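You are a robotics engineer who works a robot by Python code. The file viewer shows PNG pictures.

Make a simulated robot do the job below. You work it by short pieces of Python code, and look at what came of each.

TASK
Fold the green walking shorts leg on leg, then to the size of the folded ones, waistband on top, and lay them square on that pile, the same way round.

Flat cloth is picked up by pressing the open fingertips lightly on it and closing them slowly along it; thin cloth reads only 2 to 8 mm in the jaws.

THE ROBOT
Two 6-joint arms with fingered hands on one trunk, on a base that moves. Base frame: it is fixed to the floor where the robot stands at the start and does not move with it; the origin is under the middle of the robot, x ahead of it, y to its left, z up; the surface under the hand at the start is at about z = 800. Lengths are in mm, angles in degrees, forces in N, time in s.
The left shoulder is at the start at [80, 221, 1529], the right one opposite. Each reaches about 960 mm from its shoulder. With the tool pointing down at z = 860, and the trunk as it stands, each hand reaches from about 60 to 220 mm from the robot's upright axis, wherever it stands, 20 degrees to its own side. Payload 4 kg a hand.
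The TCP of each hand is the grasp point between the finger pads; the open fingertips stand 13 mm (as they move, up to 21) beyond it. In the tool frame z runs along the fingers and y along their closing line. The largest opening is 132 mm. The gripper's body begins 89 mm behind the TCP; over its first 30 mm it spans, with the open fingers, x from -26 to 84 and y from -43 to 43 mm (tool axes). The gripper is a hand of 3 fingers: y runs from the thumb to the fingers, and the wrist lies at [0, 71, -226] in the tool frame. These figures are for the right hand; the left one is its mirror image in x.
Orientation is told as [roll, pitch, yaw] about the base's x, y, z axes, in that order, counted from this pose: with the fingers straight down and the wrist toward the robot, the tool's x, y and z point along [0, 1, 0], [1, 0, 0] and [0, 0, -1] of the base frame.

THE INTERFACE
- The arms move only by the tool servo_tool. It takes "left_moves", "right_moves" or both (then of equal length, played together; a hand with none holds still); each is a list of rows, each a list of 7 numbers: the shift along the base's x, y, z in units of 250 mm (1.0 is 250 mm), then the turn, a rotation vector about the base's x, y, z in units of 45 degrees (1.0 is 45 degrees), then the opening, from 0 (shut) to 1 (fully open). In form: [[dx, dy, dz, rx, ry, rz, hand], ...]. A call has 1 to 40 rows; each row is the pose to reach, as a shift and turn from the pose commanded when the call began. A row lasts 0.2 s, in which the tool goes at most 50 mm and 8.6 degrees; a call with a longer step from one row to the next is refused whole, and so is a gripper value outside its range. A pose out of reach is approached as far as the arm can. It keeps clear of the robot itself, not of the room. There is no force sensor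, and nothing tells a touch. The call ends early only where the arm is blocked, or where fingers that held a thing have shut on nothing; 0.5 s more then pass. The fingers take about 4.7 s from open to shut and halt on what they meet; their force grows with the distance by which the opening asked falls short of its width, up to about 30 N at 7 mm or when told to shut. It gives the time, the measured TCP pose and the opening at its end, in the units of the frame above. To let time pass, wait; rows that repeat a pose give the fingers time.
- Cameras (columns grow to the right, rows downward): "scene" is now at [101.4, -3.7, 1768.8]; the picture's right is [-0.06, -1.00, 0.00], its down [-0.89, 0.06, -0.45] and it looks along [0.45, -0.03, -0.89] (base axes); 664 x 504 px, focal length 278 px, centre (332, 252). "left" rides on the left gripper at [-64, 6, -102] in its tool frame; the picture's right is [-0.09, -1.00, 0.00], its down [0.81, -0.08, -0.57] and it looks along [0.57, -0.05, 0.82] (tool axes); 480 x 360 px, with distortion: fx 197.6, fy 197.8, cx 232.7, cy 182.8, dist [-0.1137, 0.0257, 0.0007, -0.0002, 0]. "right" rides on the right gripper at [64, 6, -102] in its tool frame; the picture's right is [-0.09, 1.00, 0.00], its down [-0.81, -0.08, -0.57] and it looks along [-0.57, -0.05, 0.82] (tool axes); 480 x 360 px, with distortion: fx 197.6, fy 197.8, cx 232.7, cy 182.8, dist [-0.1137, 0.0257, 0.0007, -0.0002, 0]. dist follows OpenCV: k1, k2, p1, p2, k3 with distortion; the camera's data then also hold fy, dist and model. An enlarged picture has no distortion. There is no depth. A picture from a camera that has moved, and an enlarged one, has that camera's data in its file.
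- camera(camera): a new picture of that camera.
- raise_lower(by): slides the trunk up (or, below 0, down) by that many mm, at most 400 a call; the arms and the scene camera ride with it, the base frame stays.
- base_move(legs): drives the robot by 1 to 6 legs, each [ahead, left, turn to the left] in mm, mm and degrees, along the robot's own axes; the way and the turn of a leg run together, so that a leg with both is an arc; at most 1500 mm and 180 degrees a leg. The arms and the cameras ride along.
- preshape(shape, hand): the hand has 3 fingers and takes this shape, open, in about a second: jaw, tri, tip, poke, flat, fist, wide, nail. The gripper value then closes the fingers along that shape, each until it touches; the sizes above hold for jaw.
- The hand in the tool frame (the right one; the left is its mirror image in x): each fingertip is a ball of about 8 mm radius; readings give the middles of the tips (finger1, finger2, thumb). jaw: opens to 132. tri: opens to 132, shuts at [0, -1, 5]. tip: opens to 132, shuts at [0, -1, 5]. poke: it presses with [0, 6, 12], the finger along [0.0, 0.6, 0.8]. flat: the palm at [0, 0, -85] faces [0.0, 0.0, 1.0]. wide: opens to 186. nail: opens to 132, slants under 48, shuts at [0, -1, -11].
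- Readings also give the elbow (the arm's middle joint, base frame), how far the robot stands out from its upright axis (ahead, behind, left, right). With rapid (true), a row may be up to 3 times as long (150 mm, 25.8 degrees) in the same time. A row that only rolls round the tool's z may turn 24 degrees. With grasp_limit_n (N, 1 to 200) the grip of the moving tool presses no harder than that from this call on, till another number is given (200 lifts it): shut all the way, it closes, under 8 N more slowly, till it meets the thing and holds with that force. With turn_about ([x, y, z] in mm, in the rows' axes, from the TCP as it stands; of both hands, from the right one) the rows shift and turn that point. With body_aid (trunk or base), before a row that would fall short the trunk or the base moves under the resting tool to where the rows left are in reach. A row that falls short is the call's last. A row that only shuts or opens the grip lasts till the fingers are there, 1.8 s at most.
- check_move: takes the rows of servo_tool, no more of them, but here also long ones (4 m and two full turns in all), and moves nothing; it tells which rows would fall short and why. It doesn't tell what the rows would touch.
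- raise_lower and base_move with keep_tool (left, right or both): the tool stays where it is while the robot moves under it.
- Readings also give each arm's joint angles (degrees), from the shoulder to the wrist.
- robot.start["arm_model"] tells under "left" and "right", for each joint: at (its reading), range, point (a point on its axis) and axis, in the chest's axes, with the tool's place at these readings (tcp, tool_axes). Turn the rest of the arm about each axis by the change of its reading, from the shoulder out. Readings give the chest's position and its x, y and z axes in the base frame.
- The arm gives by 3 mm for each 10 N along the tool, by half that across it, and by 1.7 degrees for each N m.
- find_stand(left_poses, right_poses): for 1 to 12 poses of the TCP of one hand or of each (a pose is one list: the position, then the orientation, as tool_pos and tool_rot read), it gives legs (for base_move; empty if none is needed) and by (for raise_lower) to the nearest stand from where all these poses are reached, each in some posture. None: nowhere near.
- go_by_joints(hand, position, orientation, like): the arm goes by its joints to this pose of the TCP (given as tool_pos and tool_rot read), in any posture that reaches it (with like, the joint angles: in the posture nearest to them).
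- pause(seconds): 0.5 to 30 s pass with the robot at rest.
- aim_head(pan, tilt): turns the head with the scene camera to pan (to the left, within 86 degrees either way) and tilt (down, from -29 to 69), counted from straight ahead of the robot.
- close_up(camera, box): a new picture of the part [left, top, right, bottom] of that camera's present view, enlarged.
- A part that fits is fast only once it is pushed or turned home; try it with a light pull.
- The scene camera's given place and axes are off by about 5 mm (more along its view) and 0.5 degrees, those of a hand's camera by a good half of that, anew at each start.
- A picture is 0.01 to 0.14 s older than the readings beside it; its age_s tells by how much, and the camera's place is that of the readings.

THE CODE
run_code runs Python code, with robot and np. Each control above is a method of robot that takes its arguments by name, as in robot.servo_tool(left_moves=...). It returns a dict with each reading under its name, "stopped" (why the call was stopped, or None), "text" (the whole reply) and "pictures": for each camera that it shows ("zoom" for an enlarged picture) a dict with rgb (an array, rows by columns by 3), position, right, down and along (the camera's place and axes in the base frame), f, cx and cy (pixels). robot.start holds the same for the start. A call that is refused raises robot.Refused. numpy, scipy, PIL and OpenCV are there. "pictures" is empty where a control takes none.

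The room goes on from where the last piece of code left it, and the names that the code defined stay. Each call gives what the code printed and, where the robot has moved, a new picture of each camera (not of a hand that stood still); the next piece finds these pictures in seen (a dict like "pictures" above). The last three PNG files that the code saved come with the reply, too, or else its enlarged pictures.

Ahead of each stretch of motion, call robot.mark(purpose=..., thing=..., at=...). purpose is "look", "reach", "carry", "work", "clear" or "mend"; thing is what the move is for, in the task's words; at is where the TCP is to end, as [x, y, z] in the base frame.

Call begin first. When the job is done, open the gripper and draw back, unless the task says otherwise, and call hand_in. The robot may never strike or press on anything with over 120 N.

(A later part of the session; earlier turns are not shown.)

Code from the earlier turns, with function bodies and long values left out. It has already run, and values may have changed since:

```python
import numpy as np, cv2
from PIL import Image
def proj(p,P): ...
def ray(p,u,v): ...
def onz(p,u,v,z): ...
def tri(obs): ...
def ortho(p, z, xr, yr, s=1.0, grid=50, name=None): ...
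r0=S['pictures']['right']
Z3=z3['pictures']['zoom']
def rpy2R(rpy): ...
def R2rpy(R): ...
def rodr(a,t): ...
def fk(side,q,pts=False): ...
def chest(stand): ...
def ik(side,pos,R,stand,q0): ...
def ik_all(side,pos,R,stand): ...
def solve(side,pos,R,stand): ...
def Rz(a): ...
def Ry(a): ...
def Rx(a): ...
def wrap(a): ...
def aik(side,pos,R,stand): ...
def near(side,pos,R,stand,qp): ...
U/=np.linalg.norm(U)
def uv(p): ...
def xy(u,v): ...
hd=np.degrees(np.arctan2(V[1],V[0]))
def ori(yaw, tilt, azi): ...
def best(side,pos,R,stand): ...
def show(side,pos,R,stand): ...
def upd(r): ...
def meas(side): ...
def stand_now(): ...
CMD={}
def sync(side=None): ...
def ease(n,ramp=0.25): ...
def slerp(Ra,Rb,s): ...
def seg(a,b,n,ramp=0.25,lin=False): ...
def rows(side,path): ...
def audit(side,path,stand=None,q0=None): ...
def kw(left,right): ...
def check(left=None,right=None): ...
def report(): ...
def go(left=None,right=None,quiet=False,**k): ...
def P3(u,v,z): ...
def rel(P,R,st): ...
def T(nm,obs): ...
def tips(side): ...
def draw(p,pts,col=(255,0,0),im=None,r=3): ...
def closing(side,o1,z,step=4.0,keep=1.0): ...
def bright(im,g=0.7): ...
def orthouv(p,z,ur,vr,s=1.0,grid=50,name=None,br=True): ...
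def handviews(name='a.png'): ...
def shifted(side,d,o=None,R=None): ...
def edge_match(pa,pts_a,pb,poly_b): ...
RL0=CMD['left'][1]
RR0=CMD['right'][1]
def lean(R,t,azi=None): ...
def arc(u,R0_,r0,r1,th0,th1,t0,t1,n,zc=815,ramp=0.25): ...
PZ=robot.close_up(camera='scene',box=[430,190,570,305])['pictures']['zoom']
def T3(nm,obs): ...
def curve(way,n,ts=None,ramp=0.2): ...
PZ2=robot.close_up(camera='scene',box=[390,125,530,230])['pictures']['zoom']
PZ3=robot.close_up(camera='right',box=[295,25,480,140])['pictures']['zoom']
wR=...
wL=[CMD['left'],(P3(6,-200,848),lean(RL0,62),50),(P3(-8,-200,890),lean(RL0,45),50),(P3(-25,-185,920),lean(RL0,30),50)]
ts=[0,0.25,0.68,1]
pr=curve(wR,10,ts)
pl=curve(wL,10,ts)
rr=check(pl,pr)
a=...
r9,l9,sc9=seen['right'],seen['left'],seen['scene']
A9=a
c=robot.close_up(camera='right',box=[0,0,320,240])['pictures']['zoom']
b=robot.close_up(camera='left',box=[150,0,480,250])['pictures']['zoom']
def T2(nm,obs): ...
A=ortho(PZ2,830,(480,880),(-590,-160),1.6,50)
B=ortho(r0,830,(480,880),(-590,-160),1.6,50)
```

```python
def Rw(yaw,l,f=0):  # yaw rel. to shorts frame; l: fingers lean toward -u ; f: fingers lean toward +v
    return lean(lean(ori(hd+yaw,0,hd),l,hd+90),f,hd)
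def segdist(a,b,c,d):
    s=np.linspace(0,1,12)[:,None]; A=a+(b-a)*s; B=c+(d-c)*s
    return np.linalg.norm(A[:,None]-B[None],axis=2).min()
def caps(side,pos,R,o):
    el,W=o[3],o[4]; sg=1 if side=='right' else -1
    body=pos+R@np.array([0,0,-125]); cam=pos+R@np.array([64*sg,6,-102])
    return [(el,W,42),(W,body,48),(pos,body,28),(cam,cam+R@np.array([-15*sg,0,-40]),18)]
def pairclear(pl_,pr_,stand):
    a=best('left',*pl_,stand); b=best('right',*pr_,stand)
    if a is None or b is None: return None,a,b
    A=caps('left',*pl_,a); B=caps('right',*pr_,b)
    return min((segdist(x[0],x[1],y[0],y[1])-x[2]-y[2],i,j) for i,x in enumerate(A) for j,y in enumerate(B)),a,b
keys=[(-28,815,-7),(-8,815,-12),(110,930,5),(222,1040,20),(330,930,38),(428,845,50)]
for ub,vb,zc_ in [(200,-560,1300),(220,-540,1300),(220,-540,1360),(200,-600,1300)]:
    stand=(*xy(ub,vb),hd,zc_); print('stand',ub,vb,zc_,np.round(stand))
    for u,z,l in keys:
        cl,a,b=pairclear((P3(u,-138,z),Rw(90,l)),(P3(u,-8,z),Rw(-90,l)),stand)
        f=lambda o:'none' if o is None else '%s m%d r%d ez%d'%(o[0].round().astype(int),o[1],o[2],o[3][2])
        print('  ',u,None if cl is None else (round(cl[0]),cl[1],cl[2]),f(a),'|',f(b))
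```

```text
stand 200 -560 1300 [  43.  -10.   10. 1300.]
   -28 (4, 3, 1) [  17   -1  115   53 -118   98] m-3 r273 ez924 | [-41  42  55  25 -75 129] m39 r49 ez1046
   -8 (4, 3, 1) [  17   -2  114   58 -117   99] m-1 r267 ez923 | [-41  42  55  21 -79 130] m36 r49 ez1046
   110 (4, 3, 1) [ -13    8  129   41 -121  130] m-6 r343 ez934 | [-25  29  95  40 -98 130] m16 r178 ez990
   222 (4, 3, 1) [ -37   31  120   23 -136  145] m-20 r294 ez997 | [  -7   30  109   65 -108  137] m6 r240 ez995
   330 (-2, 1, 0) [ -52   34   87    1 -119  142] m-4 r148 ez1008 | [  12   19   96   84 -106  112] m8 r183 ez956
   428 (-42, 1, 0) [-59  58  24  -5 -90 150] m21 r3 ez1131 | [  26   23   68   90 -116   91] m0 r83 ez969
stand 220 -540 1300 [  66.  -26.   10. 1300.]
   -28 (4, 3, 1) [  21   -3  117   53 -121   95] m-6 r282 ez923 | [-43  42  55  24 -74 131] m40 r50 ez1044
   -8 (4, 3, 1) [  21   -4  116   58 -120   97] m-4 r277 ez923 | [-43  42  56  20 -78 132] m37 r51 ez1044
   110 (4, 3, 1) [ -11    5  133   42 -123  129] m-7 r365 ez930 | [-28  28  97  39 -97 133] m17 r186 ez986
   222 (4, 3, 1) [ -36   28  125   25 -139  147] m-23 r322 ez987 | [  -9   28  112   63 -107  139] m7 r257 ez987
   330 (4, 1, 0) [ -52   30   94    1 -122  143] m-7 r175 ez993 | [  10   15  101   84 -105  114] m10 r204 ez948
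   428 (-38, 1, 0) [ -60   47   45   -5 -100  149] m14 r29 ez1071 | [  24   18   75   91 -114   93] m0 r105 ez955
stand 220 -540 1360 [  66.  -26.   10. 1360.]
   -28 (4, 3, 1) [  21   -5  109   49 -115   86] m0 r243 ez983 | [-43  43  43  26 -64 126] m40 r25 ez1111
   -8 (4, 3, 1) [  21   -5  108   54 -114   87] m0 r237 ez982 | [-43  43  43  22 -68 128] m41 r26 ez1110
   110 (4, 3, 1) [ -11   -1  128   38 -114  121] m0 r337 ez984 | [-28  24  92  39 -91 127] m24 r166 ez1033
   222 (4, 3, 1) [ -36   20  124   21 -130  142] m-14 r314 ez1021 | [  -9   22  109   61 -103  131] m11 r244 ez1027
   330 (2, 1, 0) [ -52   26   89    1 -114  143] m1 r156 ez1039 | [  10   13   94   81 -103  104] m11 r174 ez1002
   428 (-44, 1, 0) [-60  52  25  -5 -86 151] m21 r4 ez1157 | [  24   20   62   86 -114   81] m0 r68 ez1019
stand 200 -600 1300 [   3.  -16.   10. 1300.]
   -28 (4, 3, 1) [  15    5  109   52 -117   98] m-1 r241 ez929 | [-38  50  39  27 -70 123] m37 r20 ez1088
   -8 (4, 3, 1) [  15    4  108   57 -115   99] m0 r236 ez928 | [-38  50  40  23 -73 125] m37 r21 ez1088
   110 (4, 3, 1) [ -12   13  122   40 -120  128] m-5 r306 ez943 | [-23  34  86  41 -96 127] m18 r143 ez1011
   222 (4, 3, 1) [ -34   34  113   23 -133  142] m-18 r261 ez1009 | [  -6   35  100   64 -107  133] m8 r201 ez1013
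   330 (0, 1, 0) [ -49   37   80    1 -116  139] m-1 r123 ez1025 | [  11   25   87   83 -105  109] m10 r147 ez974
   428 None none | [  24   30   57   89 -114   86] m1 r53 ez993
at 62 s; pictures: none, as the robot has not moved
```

```python
keys=[(-28,815,-7,0),(-8,815,-12,0),(60,885,0,0),(135,975,15,0),(305,975,15,170),(370,900,35,170),(428,845,48,170)]
for ub,vb,zc_ in [(110,-600,1380),(110,-560,1420),(110,-520,1450),(150,-560,1420)]:
    print('stand',ub,vb,zc_,xy(ub,vb).round())
    for u,z,l,du in keys:
        stand=(*xy(ub+du,vb),hd,zc_)
        cl,a,b=pairclear((P3(u,-140,z),Rw(90,l)),(P3(u,-6,z),Rw(-90,l)),stand)
        f=lambda o:'none' if o is None else '%s m%d r%d ez%d'%(o[0].round().astype(int),o[1],o[2],o[3][2])
        print('  ',u,None if cl is None else (round(cl[0]),cl[1],cl[2]),f(a),'|',f(b))
```

```text
stand 110 -600 1380 [-12.  72.]
   -28 (8, 3, 1) [  2   0 101  48 -99  96] m16 r204 ez1004 | [-32  39  46  30 -69 115] m44 r32 ez1112
   -8 (8, 3, 1) [  2   0  99  53 -97  96] m17 r198 ez1004 | [-32  39  47  25 -72 117] m42 r33 ez1112
   60 (8, 3, 1) [-15   4 110  39 -99 116] m16 r244 ez1008 | [-21  28  75  37 -87 115] m27 r107 ez1067
   135 (8, 3, 1) [ -32   18  109   23 -112  133] m3 r242 ez1034 | [ -8  25  91  55 -99 116] m16 r163 ez1057
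   305 (8, 3, 1) [ -32   18  109   23 -112  133] m3 r242 ez1034 | [ -8  25  91  55 -99 116] m16 r163 ez1057
   370 (8, 3, 1) [ -45   26   81    4 -104  136] m11 r124 ez1061 | [  6  22  75  76 -98  94] m17 r104 ez1045
   428 (-25, 1, 0) [-52  44  38  -5 -88 143] m26 r18 ez1134 | [  15   29   46   84 -104   74] m10 r31 ez1068
stand 110 -560 1420 [28. 79.]
   -28 (8, 3, 1) [  2  -6 101  47 -95  91] m20 r203 ez1043 | [-34  33  51  30 -67 116] m48 r40 ez1124
   -8 (8, 3, 1) [  2  -6  99  52 -93  91] m21 r196 ez1043 | [-34  33  51  25 -69 118] m45 r41 ez1124
   60 (8, 3, 1) [-16  -3 111  38 -93 114] m21 r250 ez1043 | [-23  21  79  37 -84 115] m30 r120 ez1084
   135 (8, 3, 1) [ -35   11  112   21 -107  134] m8 r257 ez1058 | [ -8  18  96  55 -97 114] m18 r182 ez1074
   305 (8, 3, 1) [ -35   11  112   21 -107  134] m8 r257 ez1058 | [ -8  18  96  55 -97 114] m18 r182 ez1074
   370 (8, 3, 1) [ -48   21   82    3 -100  139] m15 r130 ez1083 | [  7  15  77  75 -97  91] m17 r113 ez1067
   428 (-32, 1, 0) [-55  40  38  -5 -85 146] m26 r18 ez1155 | [  17   23   48   82 -105   70] m9 r34 ez1090
stand 110 -520 1450 [67. 86.]
   -28 (8, 3, 1) [  3 -12 101  47 -91  87] m23 r205 ez1075 | [-36  27  55  29 -64 117] m50 r49 ez1132
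   -8 (8, 3, 1) [  2 -12  99  52 -90  86] m24 r197 ez1075 | [-36  27  56  24 -67 120] m47 r51 ez1132
   60 (8, 3, 1) [-18 -10 112  38 -88 112] m26 r257 ez1073 | [-25  15  83  36 -81 115] m33 r134 ez1097
   135 (8, 3, 1) [ -38    4  115   20 -102  135] m12 r270 ez1078 | [ -9  11 100  54 -95 112] m20 r202 ez1088
   305 (8, 3, 1) [ -38    4  115   20 -102  135] m12 r270 ez1078 | [ -9  11 100  54 -95 112] m20 r202 ez1088
   370 (8, 1, 0) [-52  16  84   3 -96 142] m18 r136 ez1101 | [  7   9  80  75 -97  88] m18 r124 ez1085
   428 (-38, 1, 0) [-58  36  40  -4 -83 149] m22 r20 ez1169 | [  18   18   50   81 -106   67] m9 r39 ez1105
stand 150 -560 1420 [34. 40.]
   -28 (8, 3, 1) [   9   -6  100   47 -100   87] m15 r201 ez1042 | [-37  39  40  30 -61 116] m37 r20 ez1151
   -8 (8, 3, 1) [  9  -6  98  52 -99  87] m16 r194 ez1042 | [-37  39  41  25 -64 119] m38 r22 ez1151
   60 (8, 3, 1) [-10  -5 112  40 -97 109] m17 r257 ez1043 | [-27  24  75  36 -81 117] m34 r106 ez1093
   135 (8, 3, 1) [ -30    8  116   23 -109  130] m5 r276 ez1053 | [-13  19  94  53 -93 116] m21 r176 ez1077
   305 (8, 3, 1) [ -30    8  116   23 -109  130] m5 r276 ez1053 | [-13  19  94  53 -93 116] m21 r176 ez1077
   370 (8, 3, 1) [ -45   16   89    4 -102  136] m13 r155 ez1071 | [  2  15  78  75 -93  92] m22 r116 ez1066
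   428 (-18, 1, 0) [-53  31  53  -5 -91 143] m24 r46 ez1118 | [  12   21   51   84 -101   71] m14 r41 ez1083
at 62 s; pictures: none, as the robot has not moved
```

```python
def relpose(w,st):
    """pose as it would be relative to the robot, moved from stand st to the present stand"""
    sn=stand_now(); Rr=Rz(sn[2]-st[2])
    return (Rr@(np.array(w[0])-np.array([st[0],st[1],st[3]]))+np.array([sn[0],sn[1],sn[3]]),Rr@w[1],w[2])
def drycheck(L,R_,st):
    L=[relpose(w,st) for w in L]; R_=[relpose(w,st) for w in R_]
    t=robot.check_move(**kw(L,R_))['text']; print(' // '.join(x for x in t.split('\n') if 'fingertips' not in x))
B1=(*xy(160,-530),hd,1420); B2=(*xy(370,-530),hd,1420)
for vl,vr in((-140,0),(-136,-8),(-130,-14)):
    L=[(P3(-28,vl,900),Rw(90,-7),58),(P3(-28,vl,815),Rw(90,-7),58),(P3(-8,vl,815),Rw(90,-12),0),(P3(117,vl,965),Rw(90,12),0),(P3(428-210,vl,845),Rw(90,38),0)]
    R_=[(P3(-28,vr,900),Rw(-90,-7),58),(P3(-28,vr,815),Rw(-90,-7),58),(P3(-8,vr,815),Rw(-90,-12),0),(P3(117,vr,965),Rw(-90,12),0),(P3(428-210,vr,845),Rw(-90,42),0)]
    print(vl,vr); drycheck(L,R_,B1)
    for a_,b_ in zip(L,R_):
        cl,a,b=pairclear(a_[:2],b_[:2],B1); f=lambda o:'none' if o is None else 'm%d r%d'%(o[1],o[2])
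        print('   ',None if cl is None else (round(cl[0]),cl[1],cl[2]),f(a),f(b))
```

```text
-140 0
every row is in reach
    (14, 3, 1) m4 r281 m38 r73
    (14, 3, 1) m13 r218 m44 r31
    (14, 3, 1) m14 r211 m44 r32
    (14, 3, 1) m7 r310 m24 r185
    (15, 3, 1) m20 r127 m21 r80
-136 -8
every row is in reach
    (2, 3, 1) m4 r278 m37 r79
    (2, 3, 1) m13 r216 m46 r36
    (2, 3, 1) m14 r209 m47 r38
    (2, 3, 1) m7 r307 m24 r192
    (3, 3, 1) m20 r125 m21 r85
-130 -14
every row is in reach
    (-9, 3, 1) m4 r274 m37 r83
    (-9, 3, 1) m13 r212 m48 r40
    (-9, 3, 1) m14 r205 m47 r41
    (-9, 3, 1) m7 r302 m23 r197
    (-7, 3, 1) m20 r122 m21 r89
at 62 s; pictures: scene
```

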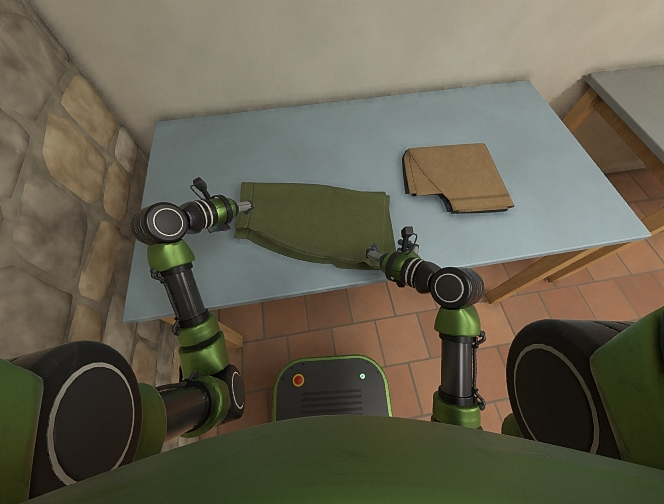

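```python
z=robot.close_up(camera='scene',box=[360,215,470,298])['pictures']['zoom']
im=bright(z['rgb']).copy(); p,R=meas('right')
for x in (-60,-40,-20,0,20,40,60,80):
    for zz in (-100,-120,-140,-160):
        u_,v_=proj(z,p+R@np.array([x,0,zz])); cv2.circle(im,(int(u_),int(v_)),2,(255,0,0) if x else (0,0,255),-1)
Image.fromarray(im).resize((1328,1008)).save('a.png')
```

```text
at 62 s; pictures: a.png
```

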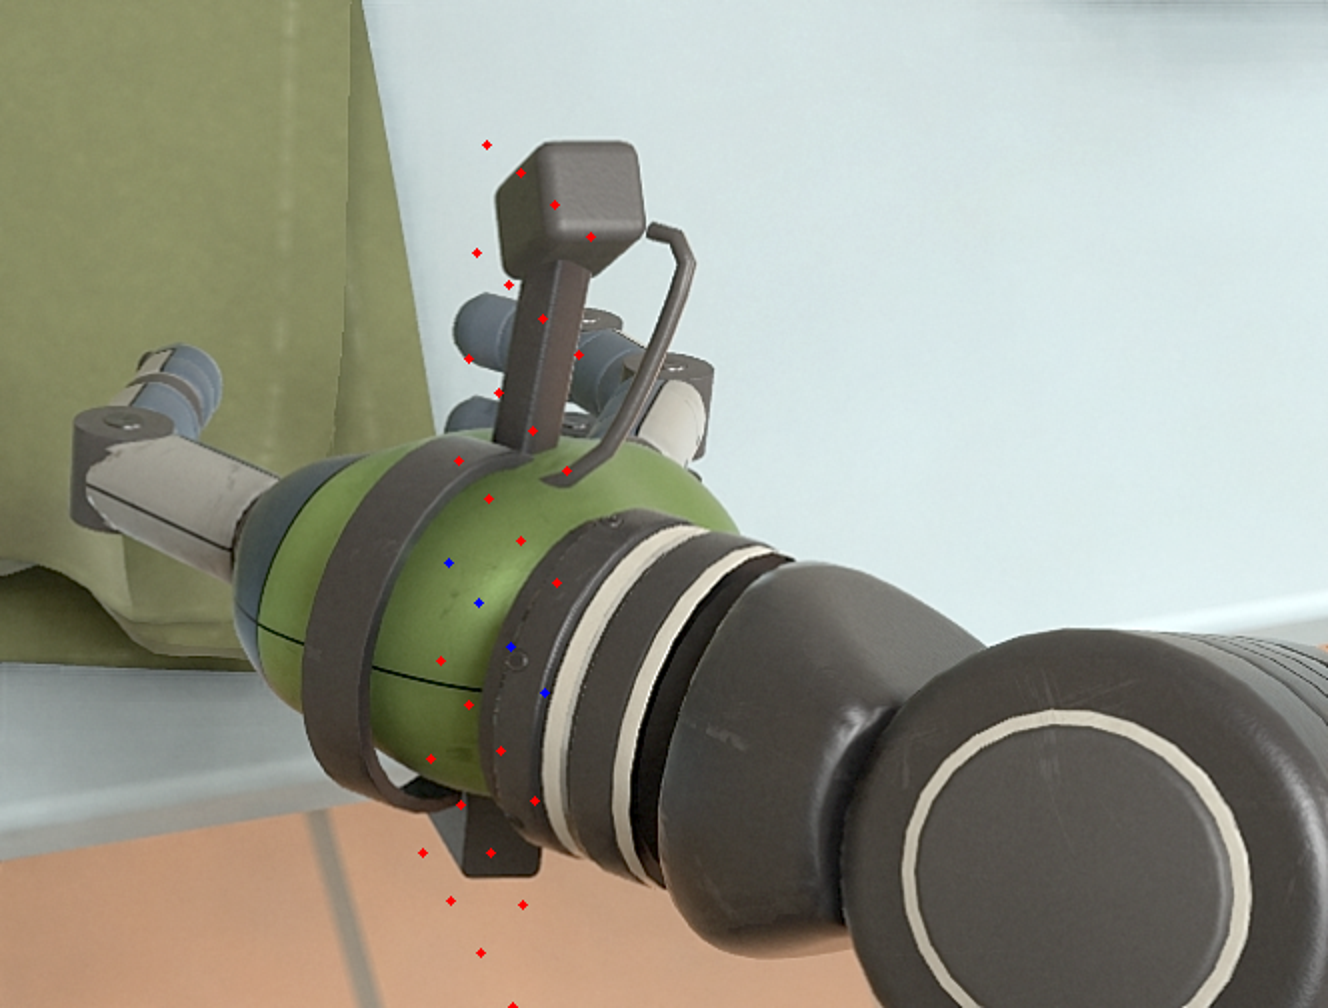

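```python
robot.mark(purpose='reach',thing='waistband of the green walking shorts',at=[float(x) for x in P3(-30,-147,818)])
r=upd(robot.raise_lower(by=120)); 
def legs_to(st):
    x,y,h,_=stand_now(); d=Rz(-h)@np.array([st[0]-x,st[1]-y,0]); return [[float(d[0]),float(d[1]),float(st[2]-h)]]
print(legs_to(B1))
r=upd(robot.base_move(legs=legs_to(B1))); sync(); report()
for s in('left','right'): print(s,uv(CMD[s][0]),CMD[s][0][2])
hL=(P3(-32,-147,862),Rw(90,-8),58); hR=(P3(-26,-5,868),Rw(-90,-8),58)
ts=[0,0.7,1]
pl=curve([CMD['left'],(P3(-34,-150,905),Rw(90,-6),58),hL],16,[0,0.55,1]); pr=curve([CMD['right'],(P3(10,-5,925),Rw(-90,-4),58),hR],16,[0,0.75,1])
rr=check(pl,pr)
for a_,b_ in zip(pl,pr):
    cl,a,b=pairclear(a_[:2],b_[:2],stand_now()); print(None if cl is None else (round(cl[0]),cl[1],cl[2]),end=' ')
```

```text
[[185.78074442979613, 41.84614021037512, 0.2000105956259759]]
left [ 553.   349.8 1039. ] [-28.2, 10.9, 119.2] err [0. 0. 0.] rot err 0.0 open 49.0 [[-12.5, 33.0, 4.5], [12.1, 32.0, 4.8], [0.0, -33.8, 4.3]]
right [ 512.   -56.9 1024. ] [46.4, 2.1, -82.2] err [0. 0. 0.] rot err 0.0 open 47.2 [[12.2, 31.9, 5.8], [-11.8, 32.5, 5.7], [0.4, -34.0, 5.2]]
stand (69.5, 37.3, 9.4, 1419.0) t 66.5 stopped None
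left [-70.   3.] 1039.0
right [ 324. -105.] 1024.0
left margin 3 reach 261 maxdq 3 elbow z 1042 step 38 mm 5.2 deg end q [  13.  -11.  113.   49. -108.   90.]
right margin 4 reach 65 maxdq 11 elbow z 1042 step 46 mm 4.9 deg end q [-40.  32.  61.  25. -73. 127.]
every row is in reach
left fingertips at the last pose, as now bent (base frame): [[417.0, 320.0, 853.0], [393.0, 315.0, 854.0], [416.0, 253.0, 864.0]]
right fingertips at the last pose, as now bent (base frame): [[568.0, 274.0, 867.0], [545.0, 270.0, 867.0], [546.0, 337.0, 859.0]]
(312, 1, 1) (281, 1, 1) (233, 1, 1) (179, 1, 1) (136, 1, 1) (104, 1, 1) (83, 1, 1) (68, 1, 1) (59, 3, 1) (51, 3, 1) (49, 3, 1) (42, 3, 1) (32, 3, 1) (25, 3, 1) (20, 3, 1) (18, 3, 1)
at 67 s; pictures: scene, right, left
```

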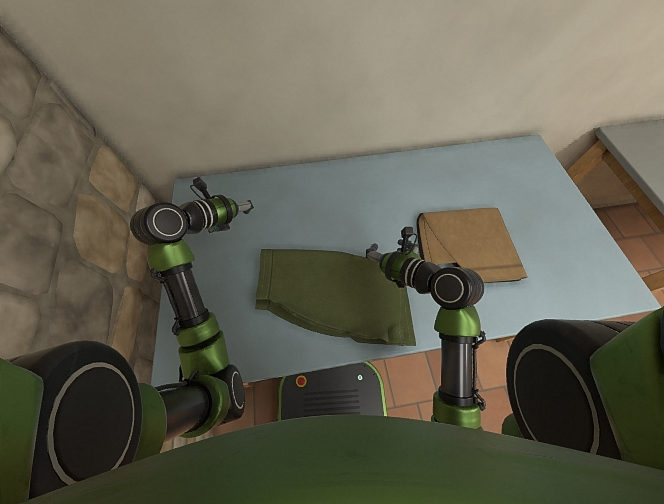

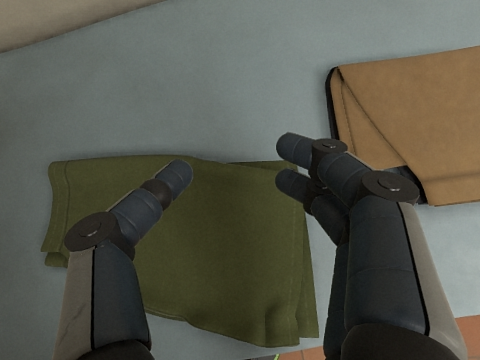

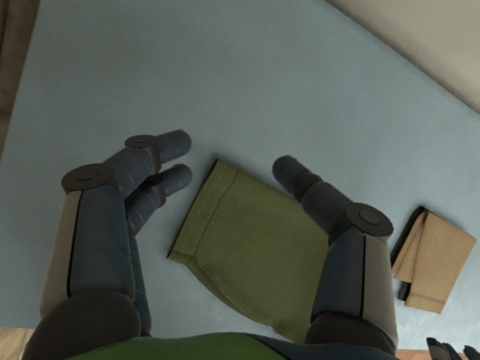

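```python
r10,l10,sc10=seen['right'],seen['left'],seen['scene']
A10=robot.close_up(camera='scene',box=[240,225,430,360])['pictures']['zoom']
L10=robot.close_up(camera='left',box=[140,145,300,285])['pictures']['zoom']
PZ4=robot.close_up(camera='scene',box=[405,190,540,292])['pictures']['zoom']
A=orthouv(A10,815,(-120,480),(-370,80),1.3,50)
Image.fromarray(np.hstack([A,np.array(Image.fromarray(bright(L10['rgb'])).resize((784,585)))])).save('a.png')
r=go(pl,pr)
```

```text
left [410.2 286.5 863. ] [0.1, 7.7, 99.6] err [-1.5 -0.8  1. ] rot err 0.3 open 56.9 [[-12.3, 35.9, 4.6], [12.3, 36.8, 4.1], [0.3, -37.7, 4.1]]
right [551.1 304.4 868.3] [0.1, -8.0, -80.6] err [-1.7 -0.4  0.3] rot err 0.1 open 56.2 [[11.2, 35.8, 6.0], [-12.2, 35.8, 6.5], [0.0, -37.6, 5.5]]
stand (69.3, 37.3, 9.4, 1419.0) t 70.9 stopped None
at 71 s; pictures: scene, right, left, a.png
```

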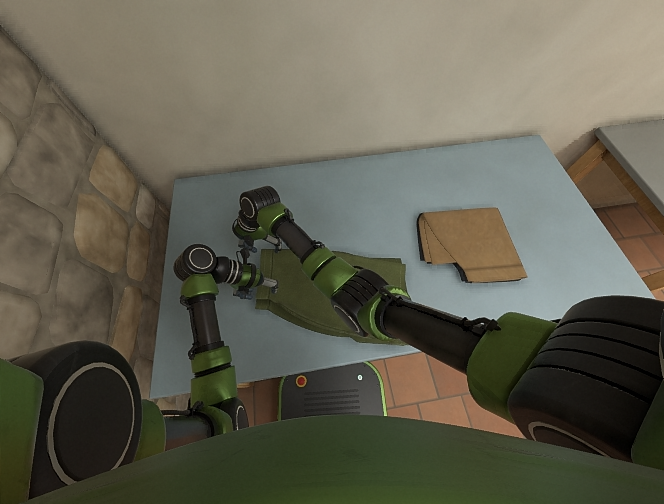

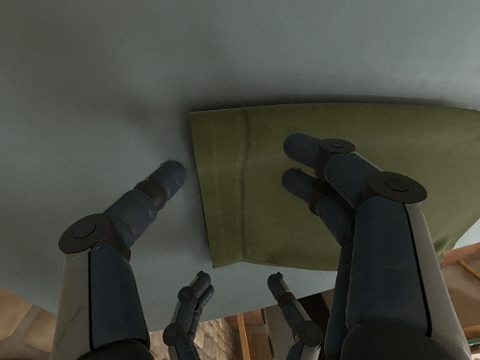

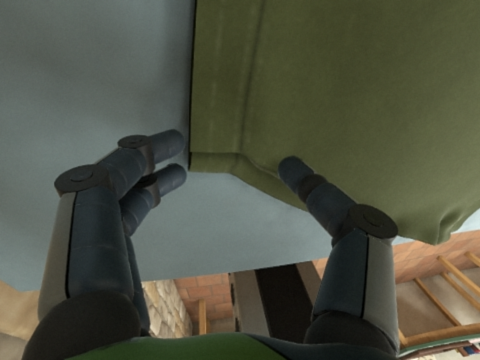

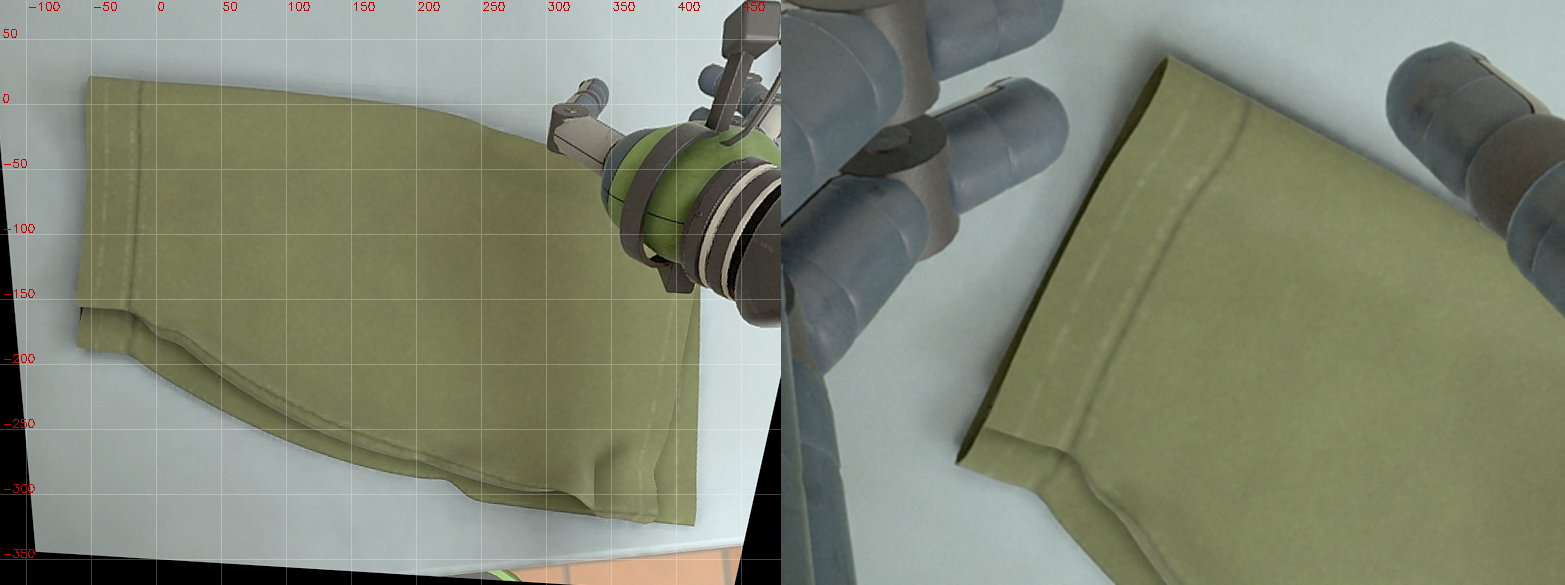

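```python
r11,l11=seen['right'],seen['left']
a=robot.close_up(camera='left',box=[140,90,320,225])['pictures']['zoom']
b=robot.close_up(camera='right',box=[150,85,330,220])['pictures']['zoom']
Image.fromarray(bright(np.hstack([a['rgb'],b['rgb']]))).resize((1536,573)).save('a.png')
s10=664/784*0+L10['rgb'].shape[1]/784
T3('centre top corner',[(r11,190,112),(L10,(1168-780)*s10,56*s10)])
T3('side top corner',[(l11,191,152),(L10,(988-780)*s10,429*s10)])
T3('side low corner',[(l11,190,170),(L10,(957-780)*s10,463*s10)])
for z in (803,815,828): print(z,uv(onz(l11,190,100,z)),uv(onz(l11,189,165,z)),uv(onz(l11,195,5,z)),'|',uv(onz(r11,190,112,z)),uv(onz(r11,196,160,z)),uv(onz(r11,203,210,z)))
print([ (uv(t),round(t[2],1)) for t in tips('left')]); print([ (uv(t),round(t[2],1)) for t in tips('right')])
```

```text
centre top corner [-48.  20.] 815 [0.4 0.4]
side top corner [ -57. -151.] 833 [1.2 1.2]
side low corner [ -60. -186.] 802 [0.9 0.9]
803 [ -59. -121.] [ -61. -179.] [-56. -60.] | [-50.  17.] [-53. -27.] [-58. -89.]
815 [ -59. -118.] [ -60. -172.] [-55. -62.] | [-48.  20.] [-52. -21.] [-56. -79.]
828 [ -58. -115.] [ -60. -164.] [-55. -64.] | [-47.  23.] [-50. -14.] [-54. -67.]
[(array([ -66., -136.]), np.float64(853.6)), (array([ -67., -161.]), np.float64(854.0)), (array([   6., -149.]), np.float64(864.0))]
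[(array([10.,  4.]), np.float64(867.4)), (array([ 10., -19.]), np.float64(866.8)), (array([-62.,  -7.]), np.float64(857.6))]
at 71 s; pictures: a.png
```

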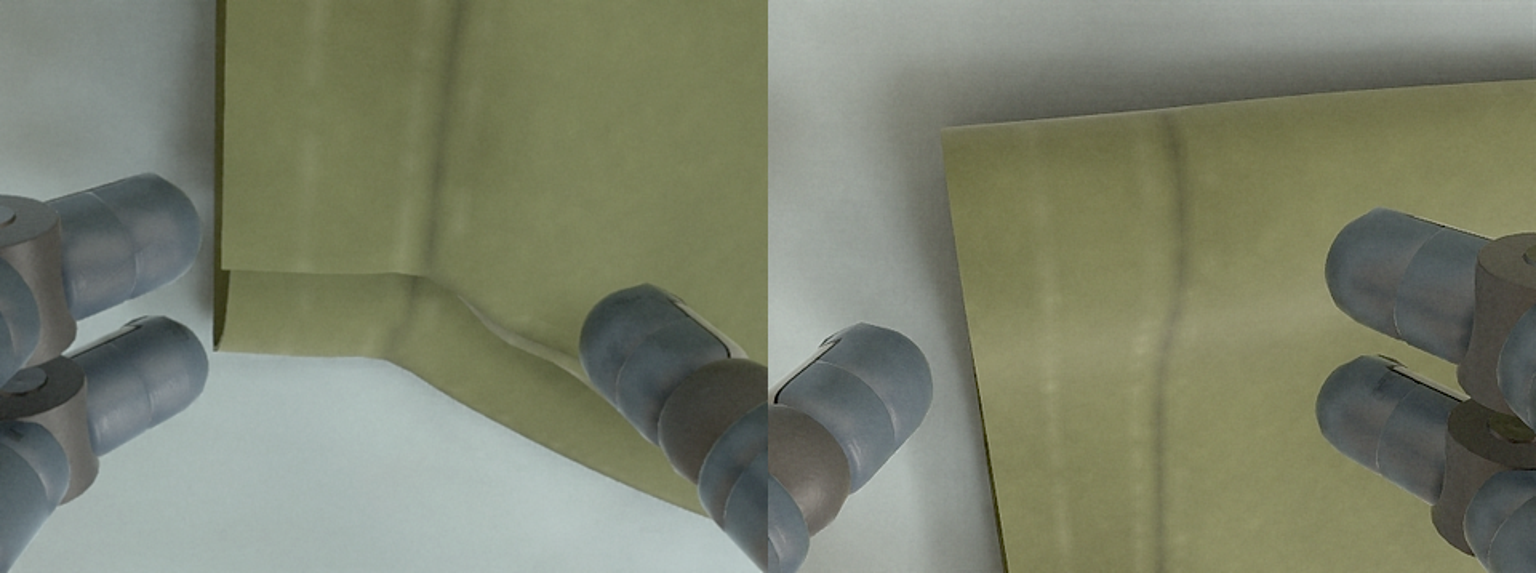

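```python
pl=seg(CMD['left'],(P3(-36.5,-143,816),Rw(90,-8),58),7); pr=seg(CMD['right'],(P3(-26,-2,817.5),Rw(-90,-8),58),7)
audit('left',pl);audit('right',pr)
r=go(pl,pr)
def showtips():
    for s in('left','right'): print(s,[(*uv(t).tolist(),round(float(t[2]),1)) for t in tips(s)])
showtips(); handviews()
```

```text
left margin 8 reach 222 maxdq 2 elbow z 1043 step 9 mm 0.0 deg end q [  14.  -11.  105.   48. -103.   84.]
right margin 42 reach 37 maxdq 2 elbow z 1121 step 10 mm 0.0 deg end q [-40.  34.  49.  27. -64. 122.]
left [413.  291.6 819.3] [0.0, 7.6, 99.6] err [-1.9 -0.8  3.3] rot err 0.4 open 56.5 [[-12.3, 35.9, 4.6], [11.8, 34.7, 5.6], [0.3, -37.7, 4.1]]
right [554.  304.8 820.2] [0.3, -7.8, -80.7] err [-1.7 -0.5  2.7] rot err 0.4 open 55.8 [[13.0, 36.3, 4.7], [-12.2, 35.8, 6.5], [-0.4, -37.2, 4.3]]
stand (69.3, 37.3, 9.4, 1419.2) t 72.8 stopped None
left [(-71.0, -133.0, 810.0), (-70.0, -157.0, 809.2), (2.0, -145.0, 820.2)]
right [(11.0, 9.0, 820.5), (11.0, -16.0, 818.6), (-62.0, -4.0, 810.9)]
at 73 s; pictures: scene, right, left, a.png
```

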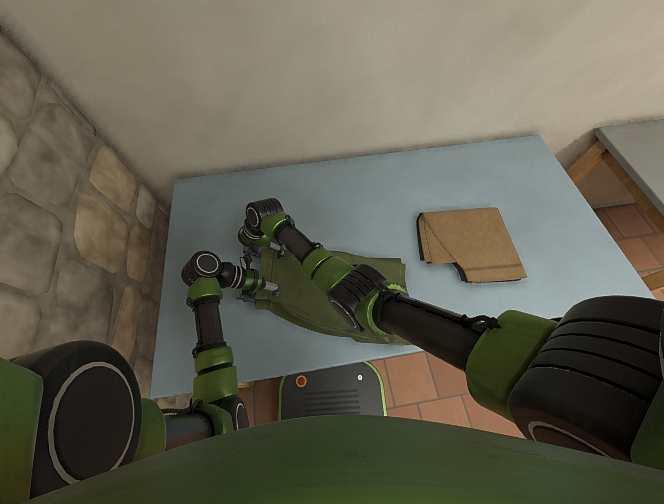

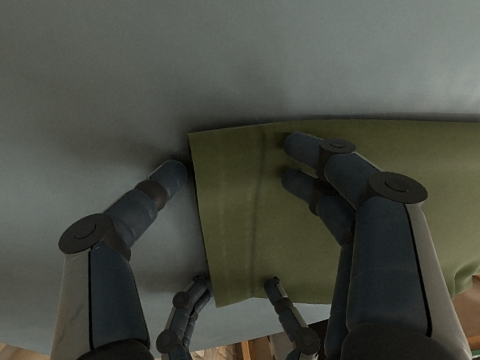

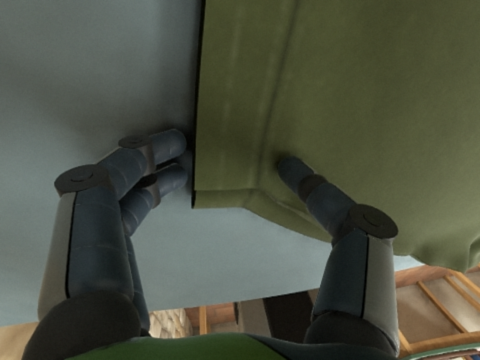

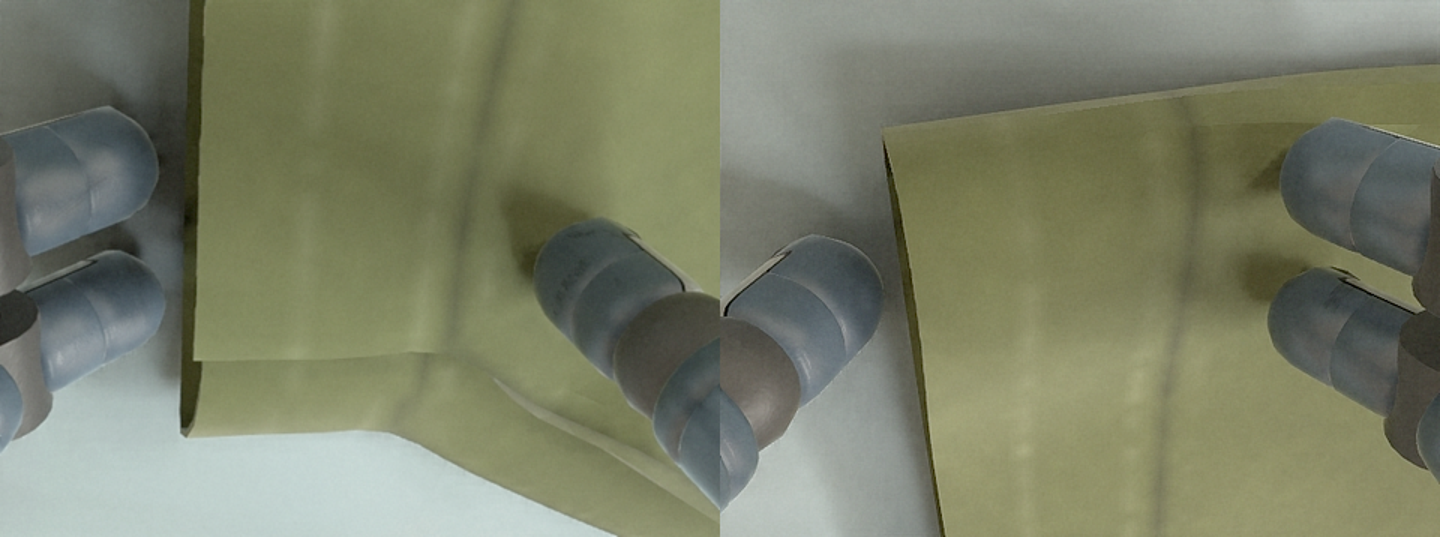

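```python
def pinchpath(side,yaw,u_in,v,o0,dz,zout,oend,step=4.0,pre=2,lmax=12):
    out=[]
    def pose(o):
        oo=max(o,oend); D=oo+17.0; l=min(np.degrees(np.arcsin(min(dz/D,0.9))),lmax); R=Rw(yaw,-l)
        pout=P3(u_in-D*np.cos(np.radians(l)),v,zout); pin=P3(u_in,v,zout+D*np.sin(np.radians(l)))
        return ((pin+pout)/2-4.7*R[:,2],R,o)
    out+=seg(CMD[side],pose(o0),pre,lin=True)
    o=o0
    while o>0:
        o=o-step if o-step>3 else 0
        out.append(pose(o))
    return out+[out[-1]]*2
pl=pinchpath('left',90,2,-143,58,5,808.8,18); pr=pinchpath('right',-90,11,-2,58,5,809.3,18)
audit('left',pl);audit('right',pr); print(len(pl))
r=go(pl,pr); showtips(); handviews()
```

```text
left margin 13 reach 224 maxdq 2 elbow z 1044 step 2 mm 2.1 deg end q [  10.  -11.  105.   48. -100.   86.]
right margin 49 reach 40 maxdq 2 elbow z 1117 step 2 mm 2.1 deg end q [-38.  31.  53.  27. -66. 121.]
18
left [416.9 271.7 818.5] [0.0, 8.2, 99.7] err [-1.4 -0.5  2.5] rot err 0.2 open 7.9 [[-11.5, 7.6, 3.0], [11.7, 8.1, 2.8], [-0.4, -5.0, 0.3]]
right [556.8 285.3 818.1] [0.0, -8.3, -80.6] err [-2.1 -1.3  1.6] rot err 0.1 open 10.1 [[11.9, 8.0, 2.9], [-12.1, 7.3, 3.0], [-0.9, -6.6, 0.3]]
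stand (69.3, 37.3, 9.4, 1419.0) t 77.2 stopped None
left [(-23.0, -133.0, 814.4), (-23.0, -156.0, 814.6), (-11.0, -144.0, 818.9)]
right [(2.0, 8.0, 816.4), (2.0, -16.0, 816.2), (-13.0, -5.0, 816.9)]
at 78 s; pictures: scene, right, left, a.png
```

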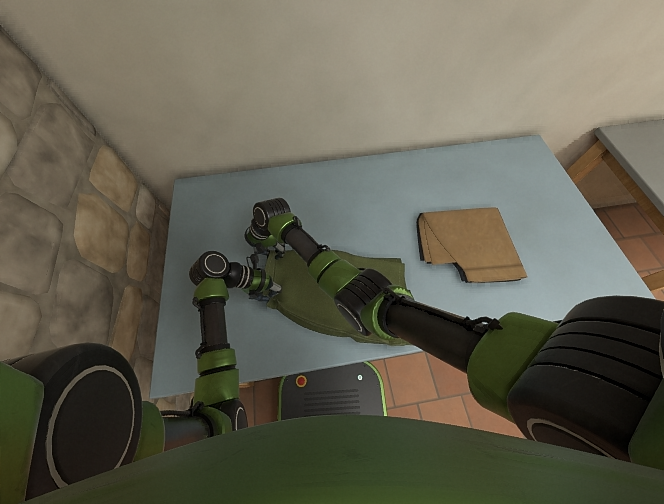

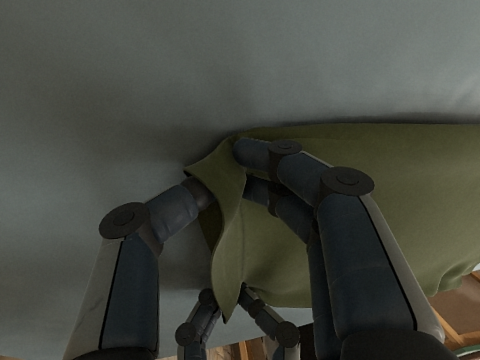

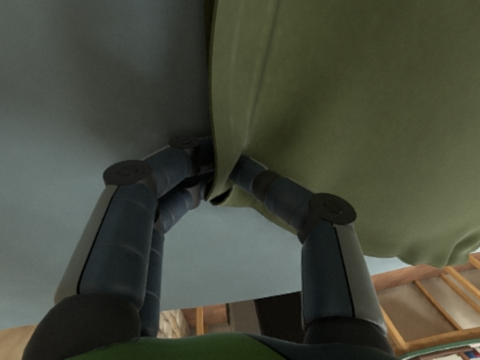

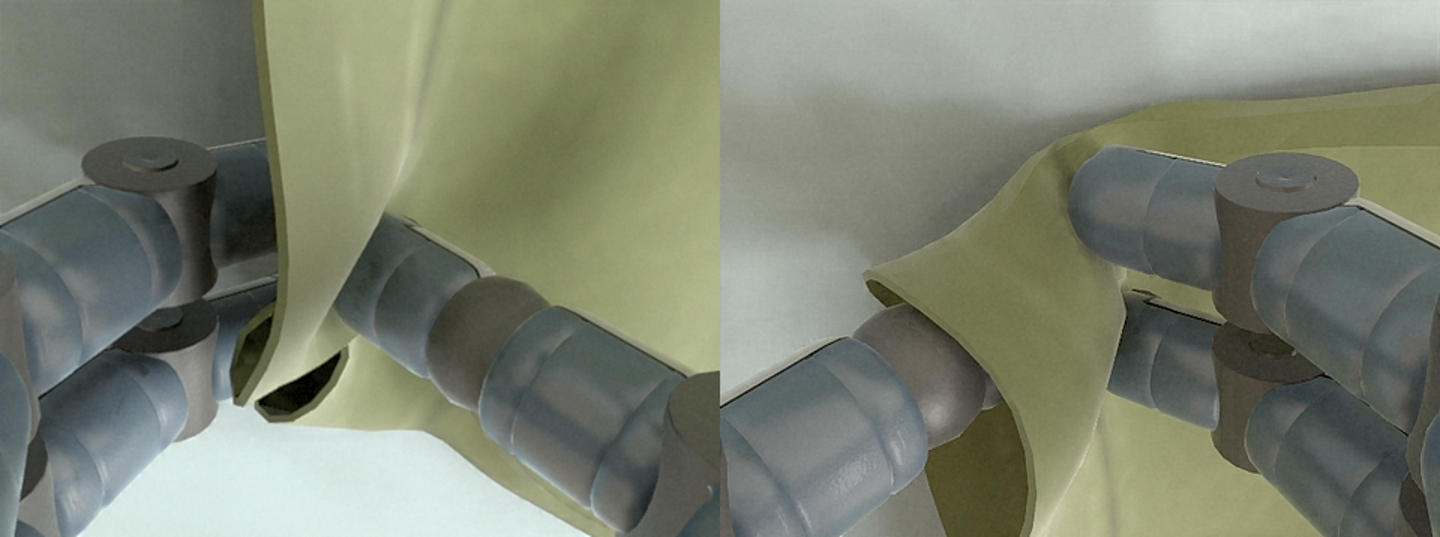

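```python
robot.mark(purpose='work',thing='fold the waistband of the green walking shorts over onto the legs',at=[float(x) for x in P3(440,-143,845)])
for s in('left','right'): print(s,uv(CMD[s][0]),CMD[s][0][2])
pl=seg(CMD['left'],(P3(6,-143,868),Rw(90,0),0),7); pr=seg(CMD['right'],(P3(14,-2,868),Rw(-90,0),0),7)
audit('left',pl);audit('right',pr)
r=go(pl,pr)
a=robot.close_up(camera='left',box=[110,60,370,255])['pictures']['zoom']
b=robot.close_up(camera='right',box=[100,100,400,325])['pictures']['zoom']
Image.fromarray(bright(np.hstack([a['rgb'],b['rgb']]))).resize((1536,573)).save('a.png')
c=robot.close_up(camera='scene',box=[225,225,345,330])['pictures']['zoom']
Image.fromarray(bright(c['rgb'])).resize((996,756)).save('b.png')
```

```text
left [ -16. -143.] 815.9517935974707
right [-7. -2.] 816.4517935974707
left margin 14 reach 228 maxdq 3 elbow z 1044 step 11 mm 1.6 deg end q [   0.  -12.  116.   41. -101.   99.]
right margin 40 reach 49 maxdq 4 elbow z 1093 step 11 mm 1.6 deg end q [-34.  24.  72.  34. -75. 121.]
left [420.2 249.6 869.2] [-0.1, 0.0, 99.6] err [-1.8 -0.9  1.2] rot err 0.1 open 7.9 [[-11.5, 7.6, 3.0], [11.7, 8.1, 2.8], [-0.4, -5.0, 0.3]]
right [560.4 264.7 869.3] [0.0, 0.0, -80.6] err [-1.9 -1.2  1.3] rot err 0.1 open 8.6 [[11.9, 8.0, 2.9], [-12.1, 7.3, 3.0], [-0.9, -6.6, 0.3]]
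stand (69.3, 37.3, 9.4, 1419.0) t 79.8 stopped None
at 80 s; pictures: scene, right, left, a.png, b.png
```

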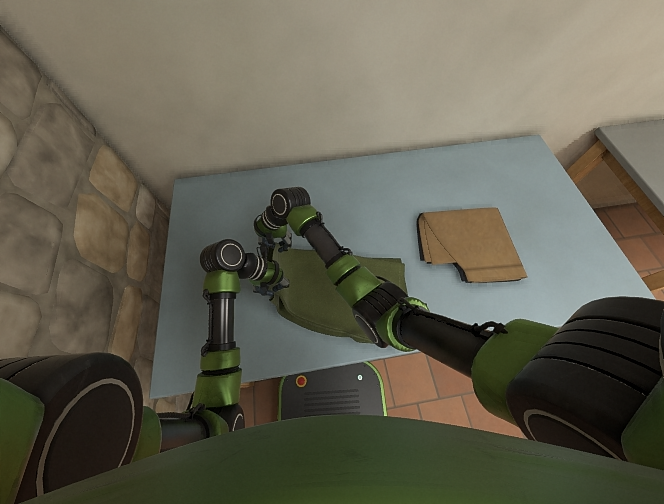

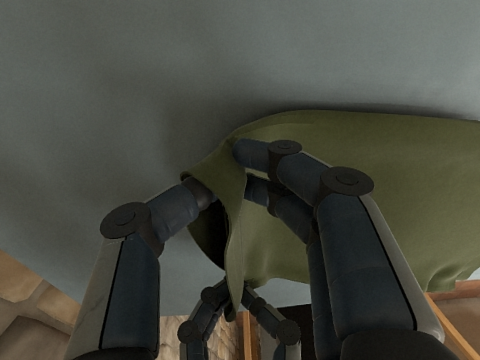

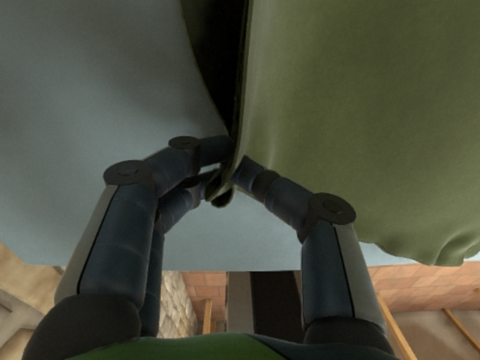

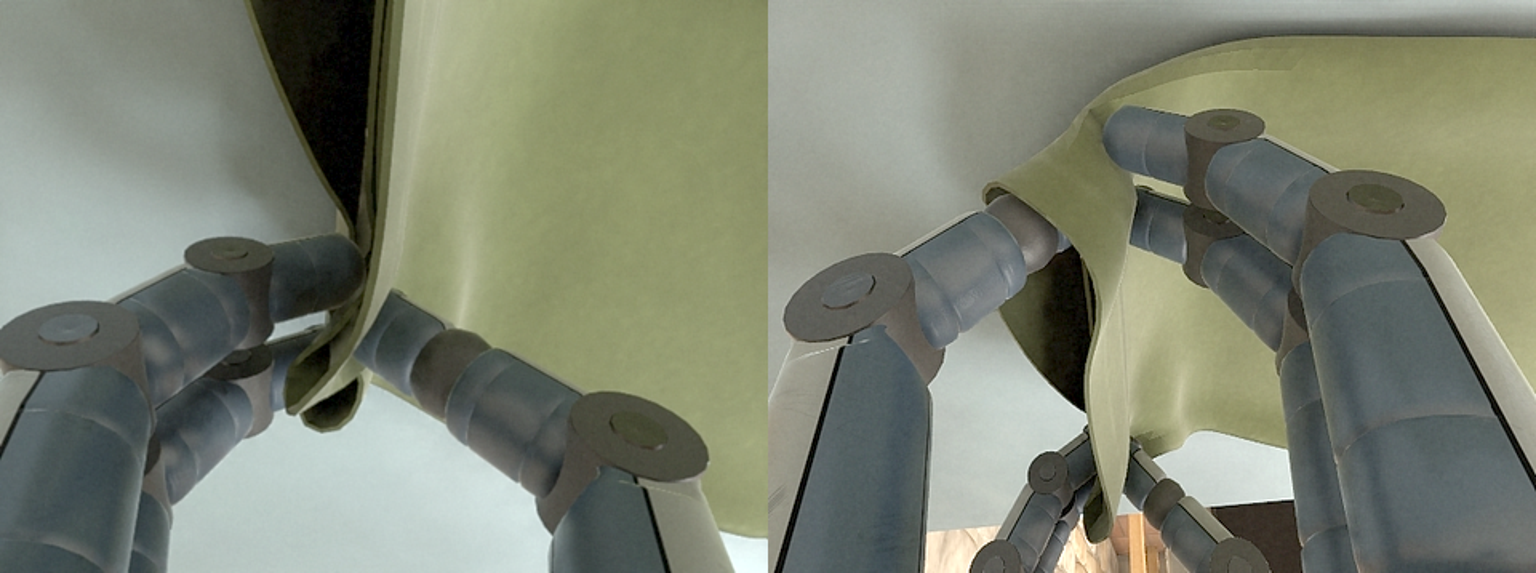

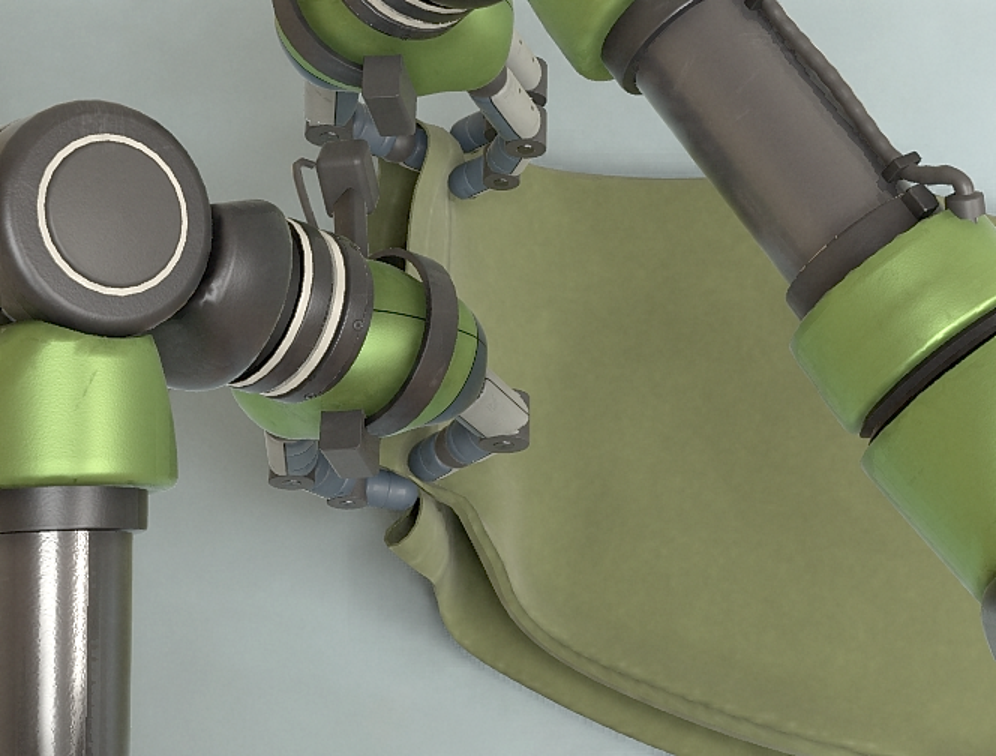

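```python
pl=curve([CMD['left'],(P3(50,-143,915),Rw(90,5),0),(P3(110,-143,958),Rw(90,12),0)],9); pr=curve([CMD['right'],(P3(55,-2,913),Rw(-90,5),0),(P3(112,-2,954),Rw(-90,12),0)],9)
rr=check(pl,pr)
st=stand_now(); st2=(st[0]+230*U[0],st[1]+230*U[1],st[2],st[3])
for u,z,l1,l2 in ((340,958,12,12),(400,890,28,30),(458,845,38,42)):
    cl,a,b=pairclear((P3(u,-143,z),Rw(90,l1)),(P3(u,-2,z),Rw(-90,l2)),st2); f=lambda o:'none' if o is None else 'm%d r%d'%(o[1],o[2])
    print(u,None if cl is None else (round(cl[0]),cl[1],cl[2]),f(a),f(b))
if 'every row is in reach' in rr['text']:
    r=go(pl,pr,quiet=True)
    if not r['stopped']:
        r=upd(robot.base_move(legs=[[0,-230,0]])); sync(); report()
        for s in('left','right'): print(s,uv(CMD[s][0]),CMD[s][0][2])
```

```text
left margin 8 reach 280 maxdq 4 elbow z 1042 step 19 mm 1.8 deg end q [ -26.   -1.  124.   26. -107.  128.]
right margin 25 reach 101 maxdq 4 elbow z 1068 step 18 mm 1.8 deg end q [-19.  16.  96.  48. -90. 118.]
every row is in reach
left fingertips at the last pose, as now bent (base frame): [[448.0, 157.0, 958.0], [424.0, 154.0, 958.0], [438.0, 142.0, 958.0]]
right fingertips at the last pose, as now bent (base frame): [[590.0, 163.0, 950.0], [566.0, 159.0, 950.0], [576.0, 174.0, 956.0]]
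340 (15, 3, 1) m7 r314 m25 r186
400 (15, 3, 1) m14 r215 m27 r142
458 (16, 3, 1) m20 r124 m19 r83
left [476.5 -83.5 958.9] [-0.1, -11.9, 99.7] err [0. 0. 0.] rot err 0.0 open 7.6 [[-11.5, 7.6, 3.0], [11.7, 8.1, 2.8], [-0.4, -5.0, 0.3]]
right [615.8 -62.  954.3] [-0.1, 11.9, -80.5] err [0. 0. 0.] rot err 0.0 open 8.6 [[11.9, 8.0, 2.9], [-12.0, 7.2, 2.7], [-0.9, -6.6, 0.3]]
stand (109.9, -193.2, 9.4, 1419.0) t 84.6 stopped None
left [ 344. -144.] 958.9
right [346.  -3.] 954.3
at 85 s; pictures: scene, right, left
```

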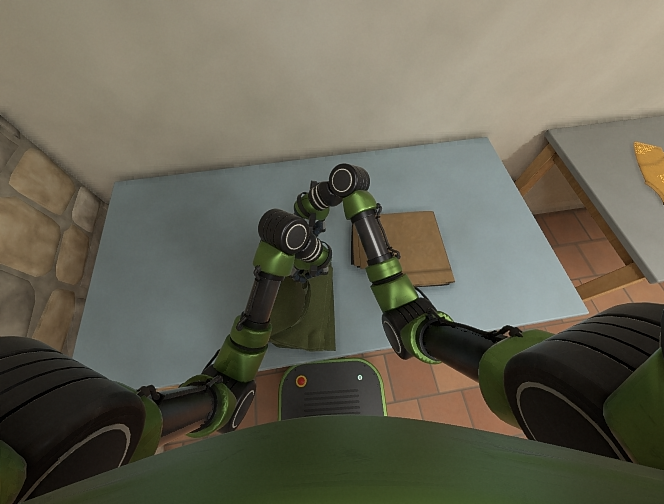

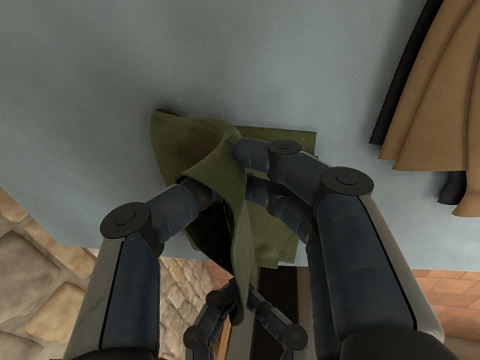

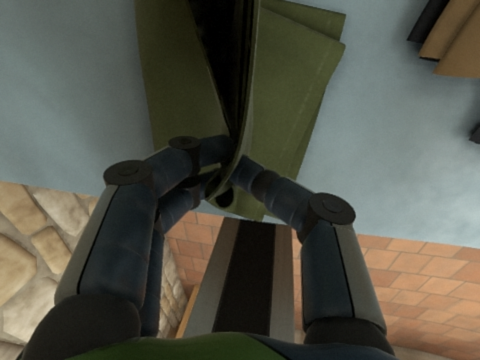

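```python
r12,l12=seen['right'],seen['left']
for z in (815,825,840): print(z,[uv(onz(l12,*p,z)) for p in [(135,5),(143,90),(153,150)]],[uv(onz(r12,*p,z)) for p in [(153,111),(150,135),(163,178)]])
print('hems',[uv(onz(l12,*p,808)) for p in [(345,15),(345,44),(262,221)]],uv(onz(r12,316,132,806)))
c=robot.close_up(camera='scene',box=[235,255,365,360])['pictures']['zoom']
Image.fromarray(bright(c['rgb'])).resize((996,756)).save('b.png')
b=robot.close_up(camera='right',box=[120,80,350,280])['pictures']['zoom']
Image.fromarray(bright(b['rgb'])).resize((960,716)).save('a.png')
```

```text
815 [array([193., -42.]), array([ 191., -134.]), array([ 196., -221.])] [array([207.,   2.]), array([190., -32.]), array([ 188., -108.])]
825 [array([199., -43.]), array([ 198., -132.]), array([ 202., -216.])] [array([214.,   4.]), array([198., -28.]), array([ 195., -101.])]
840 [array([210., -46.]), array([ 208., -128.]), array([ 212., -207.])] [array([225.,   8.]), array([210., -22.]), array([207., -91.])]
hems [array([415., -35.]), array([423., -59.]), array([ 383., -325.])] [419. -35.]
at 85 s; pictures: b.png, a.png
```

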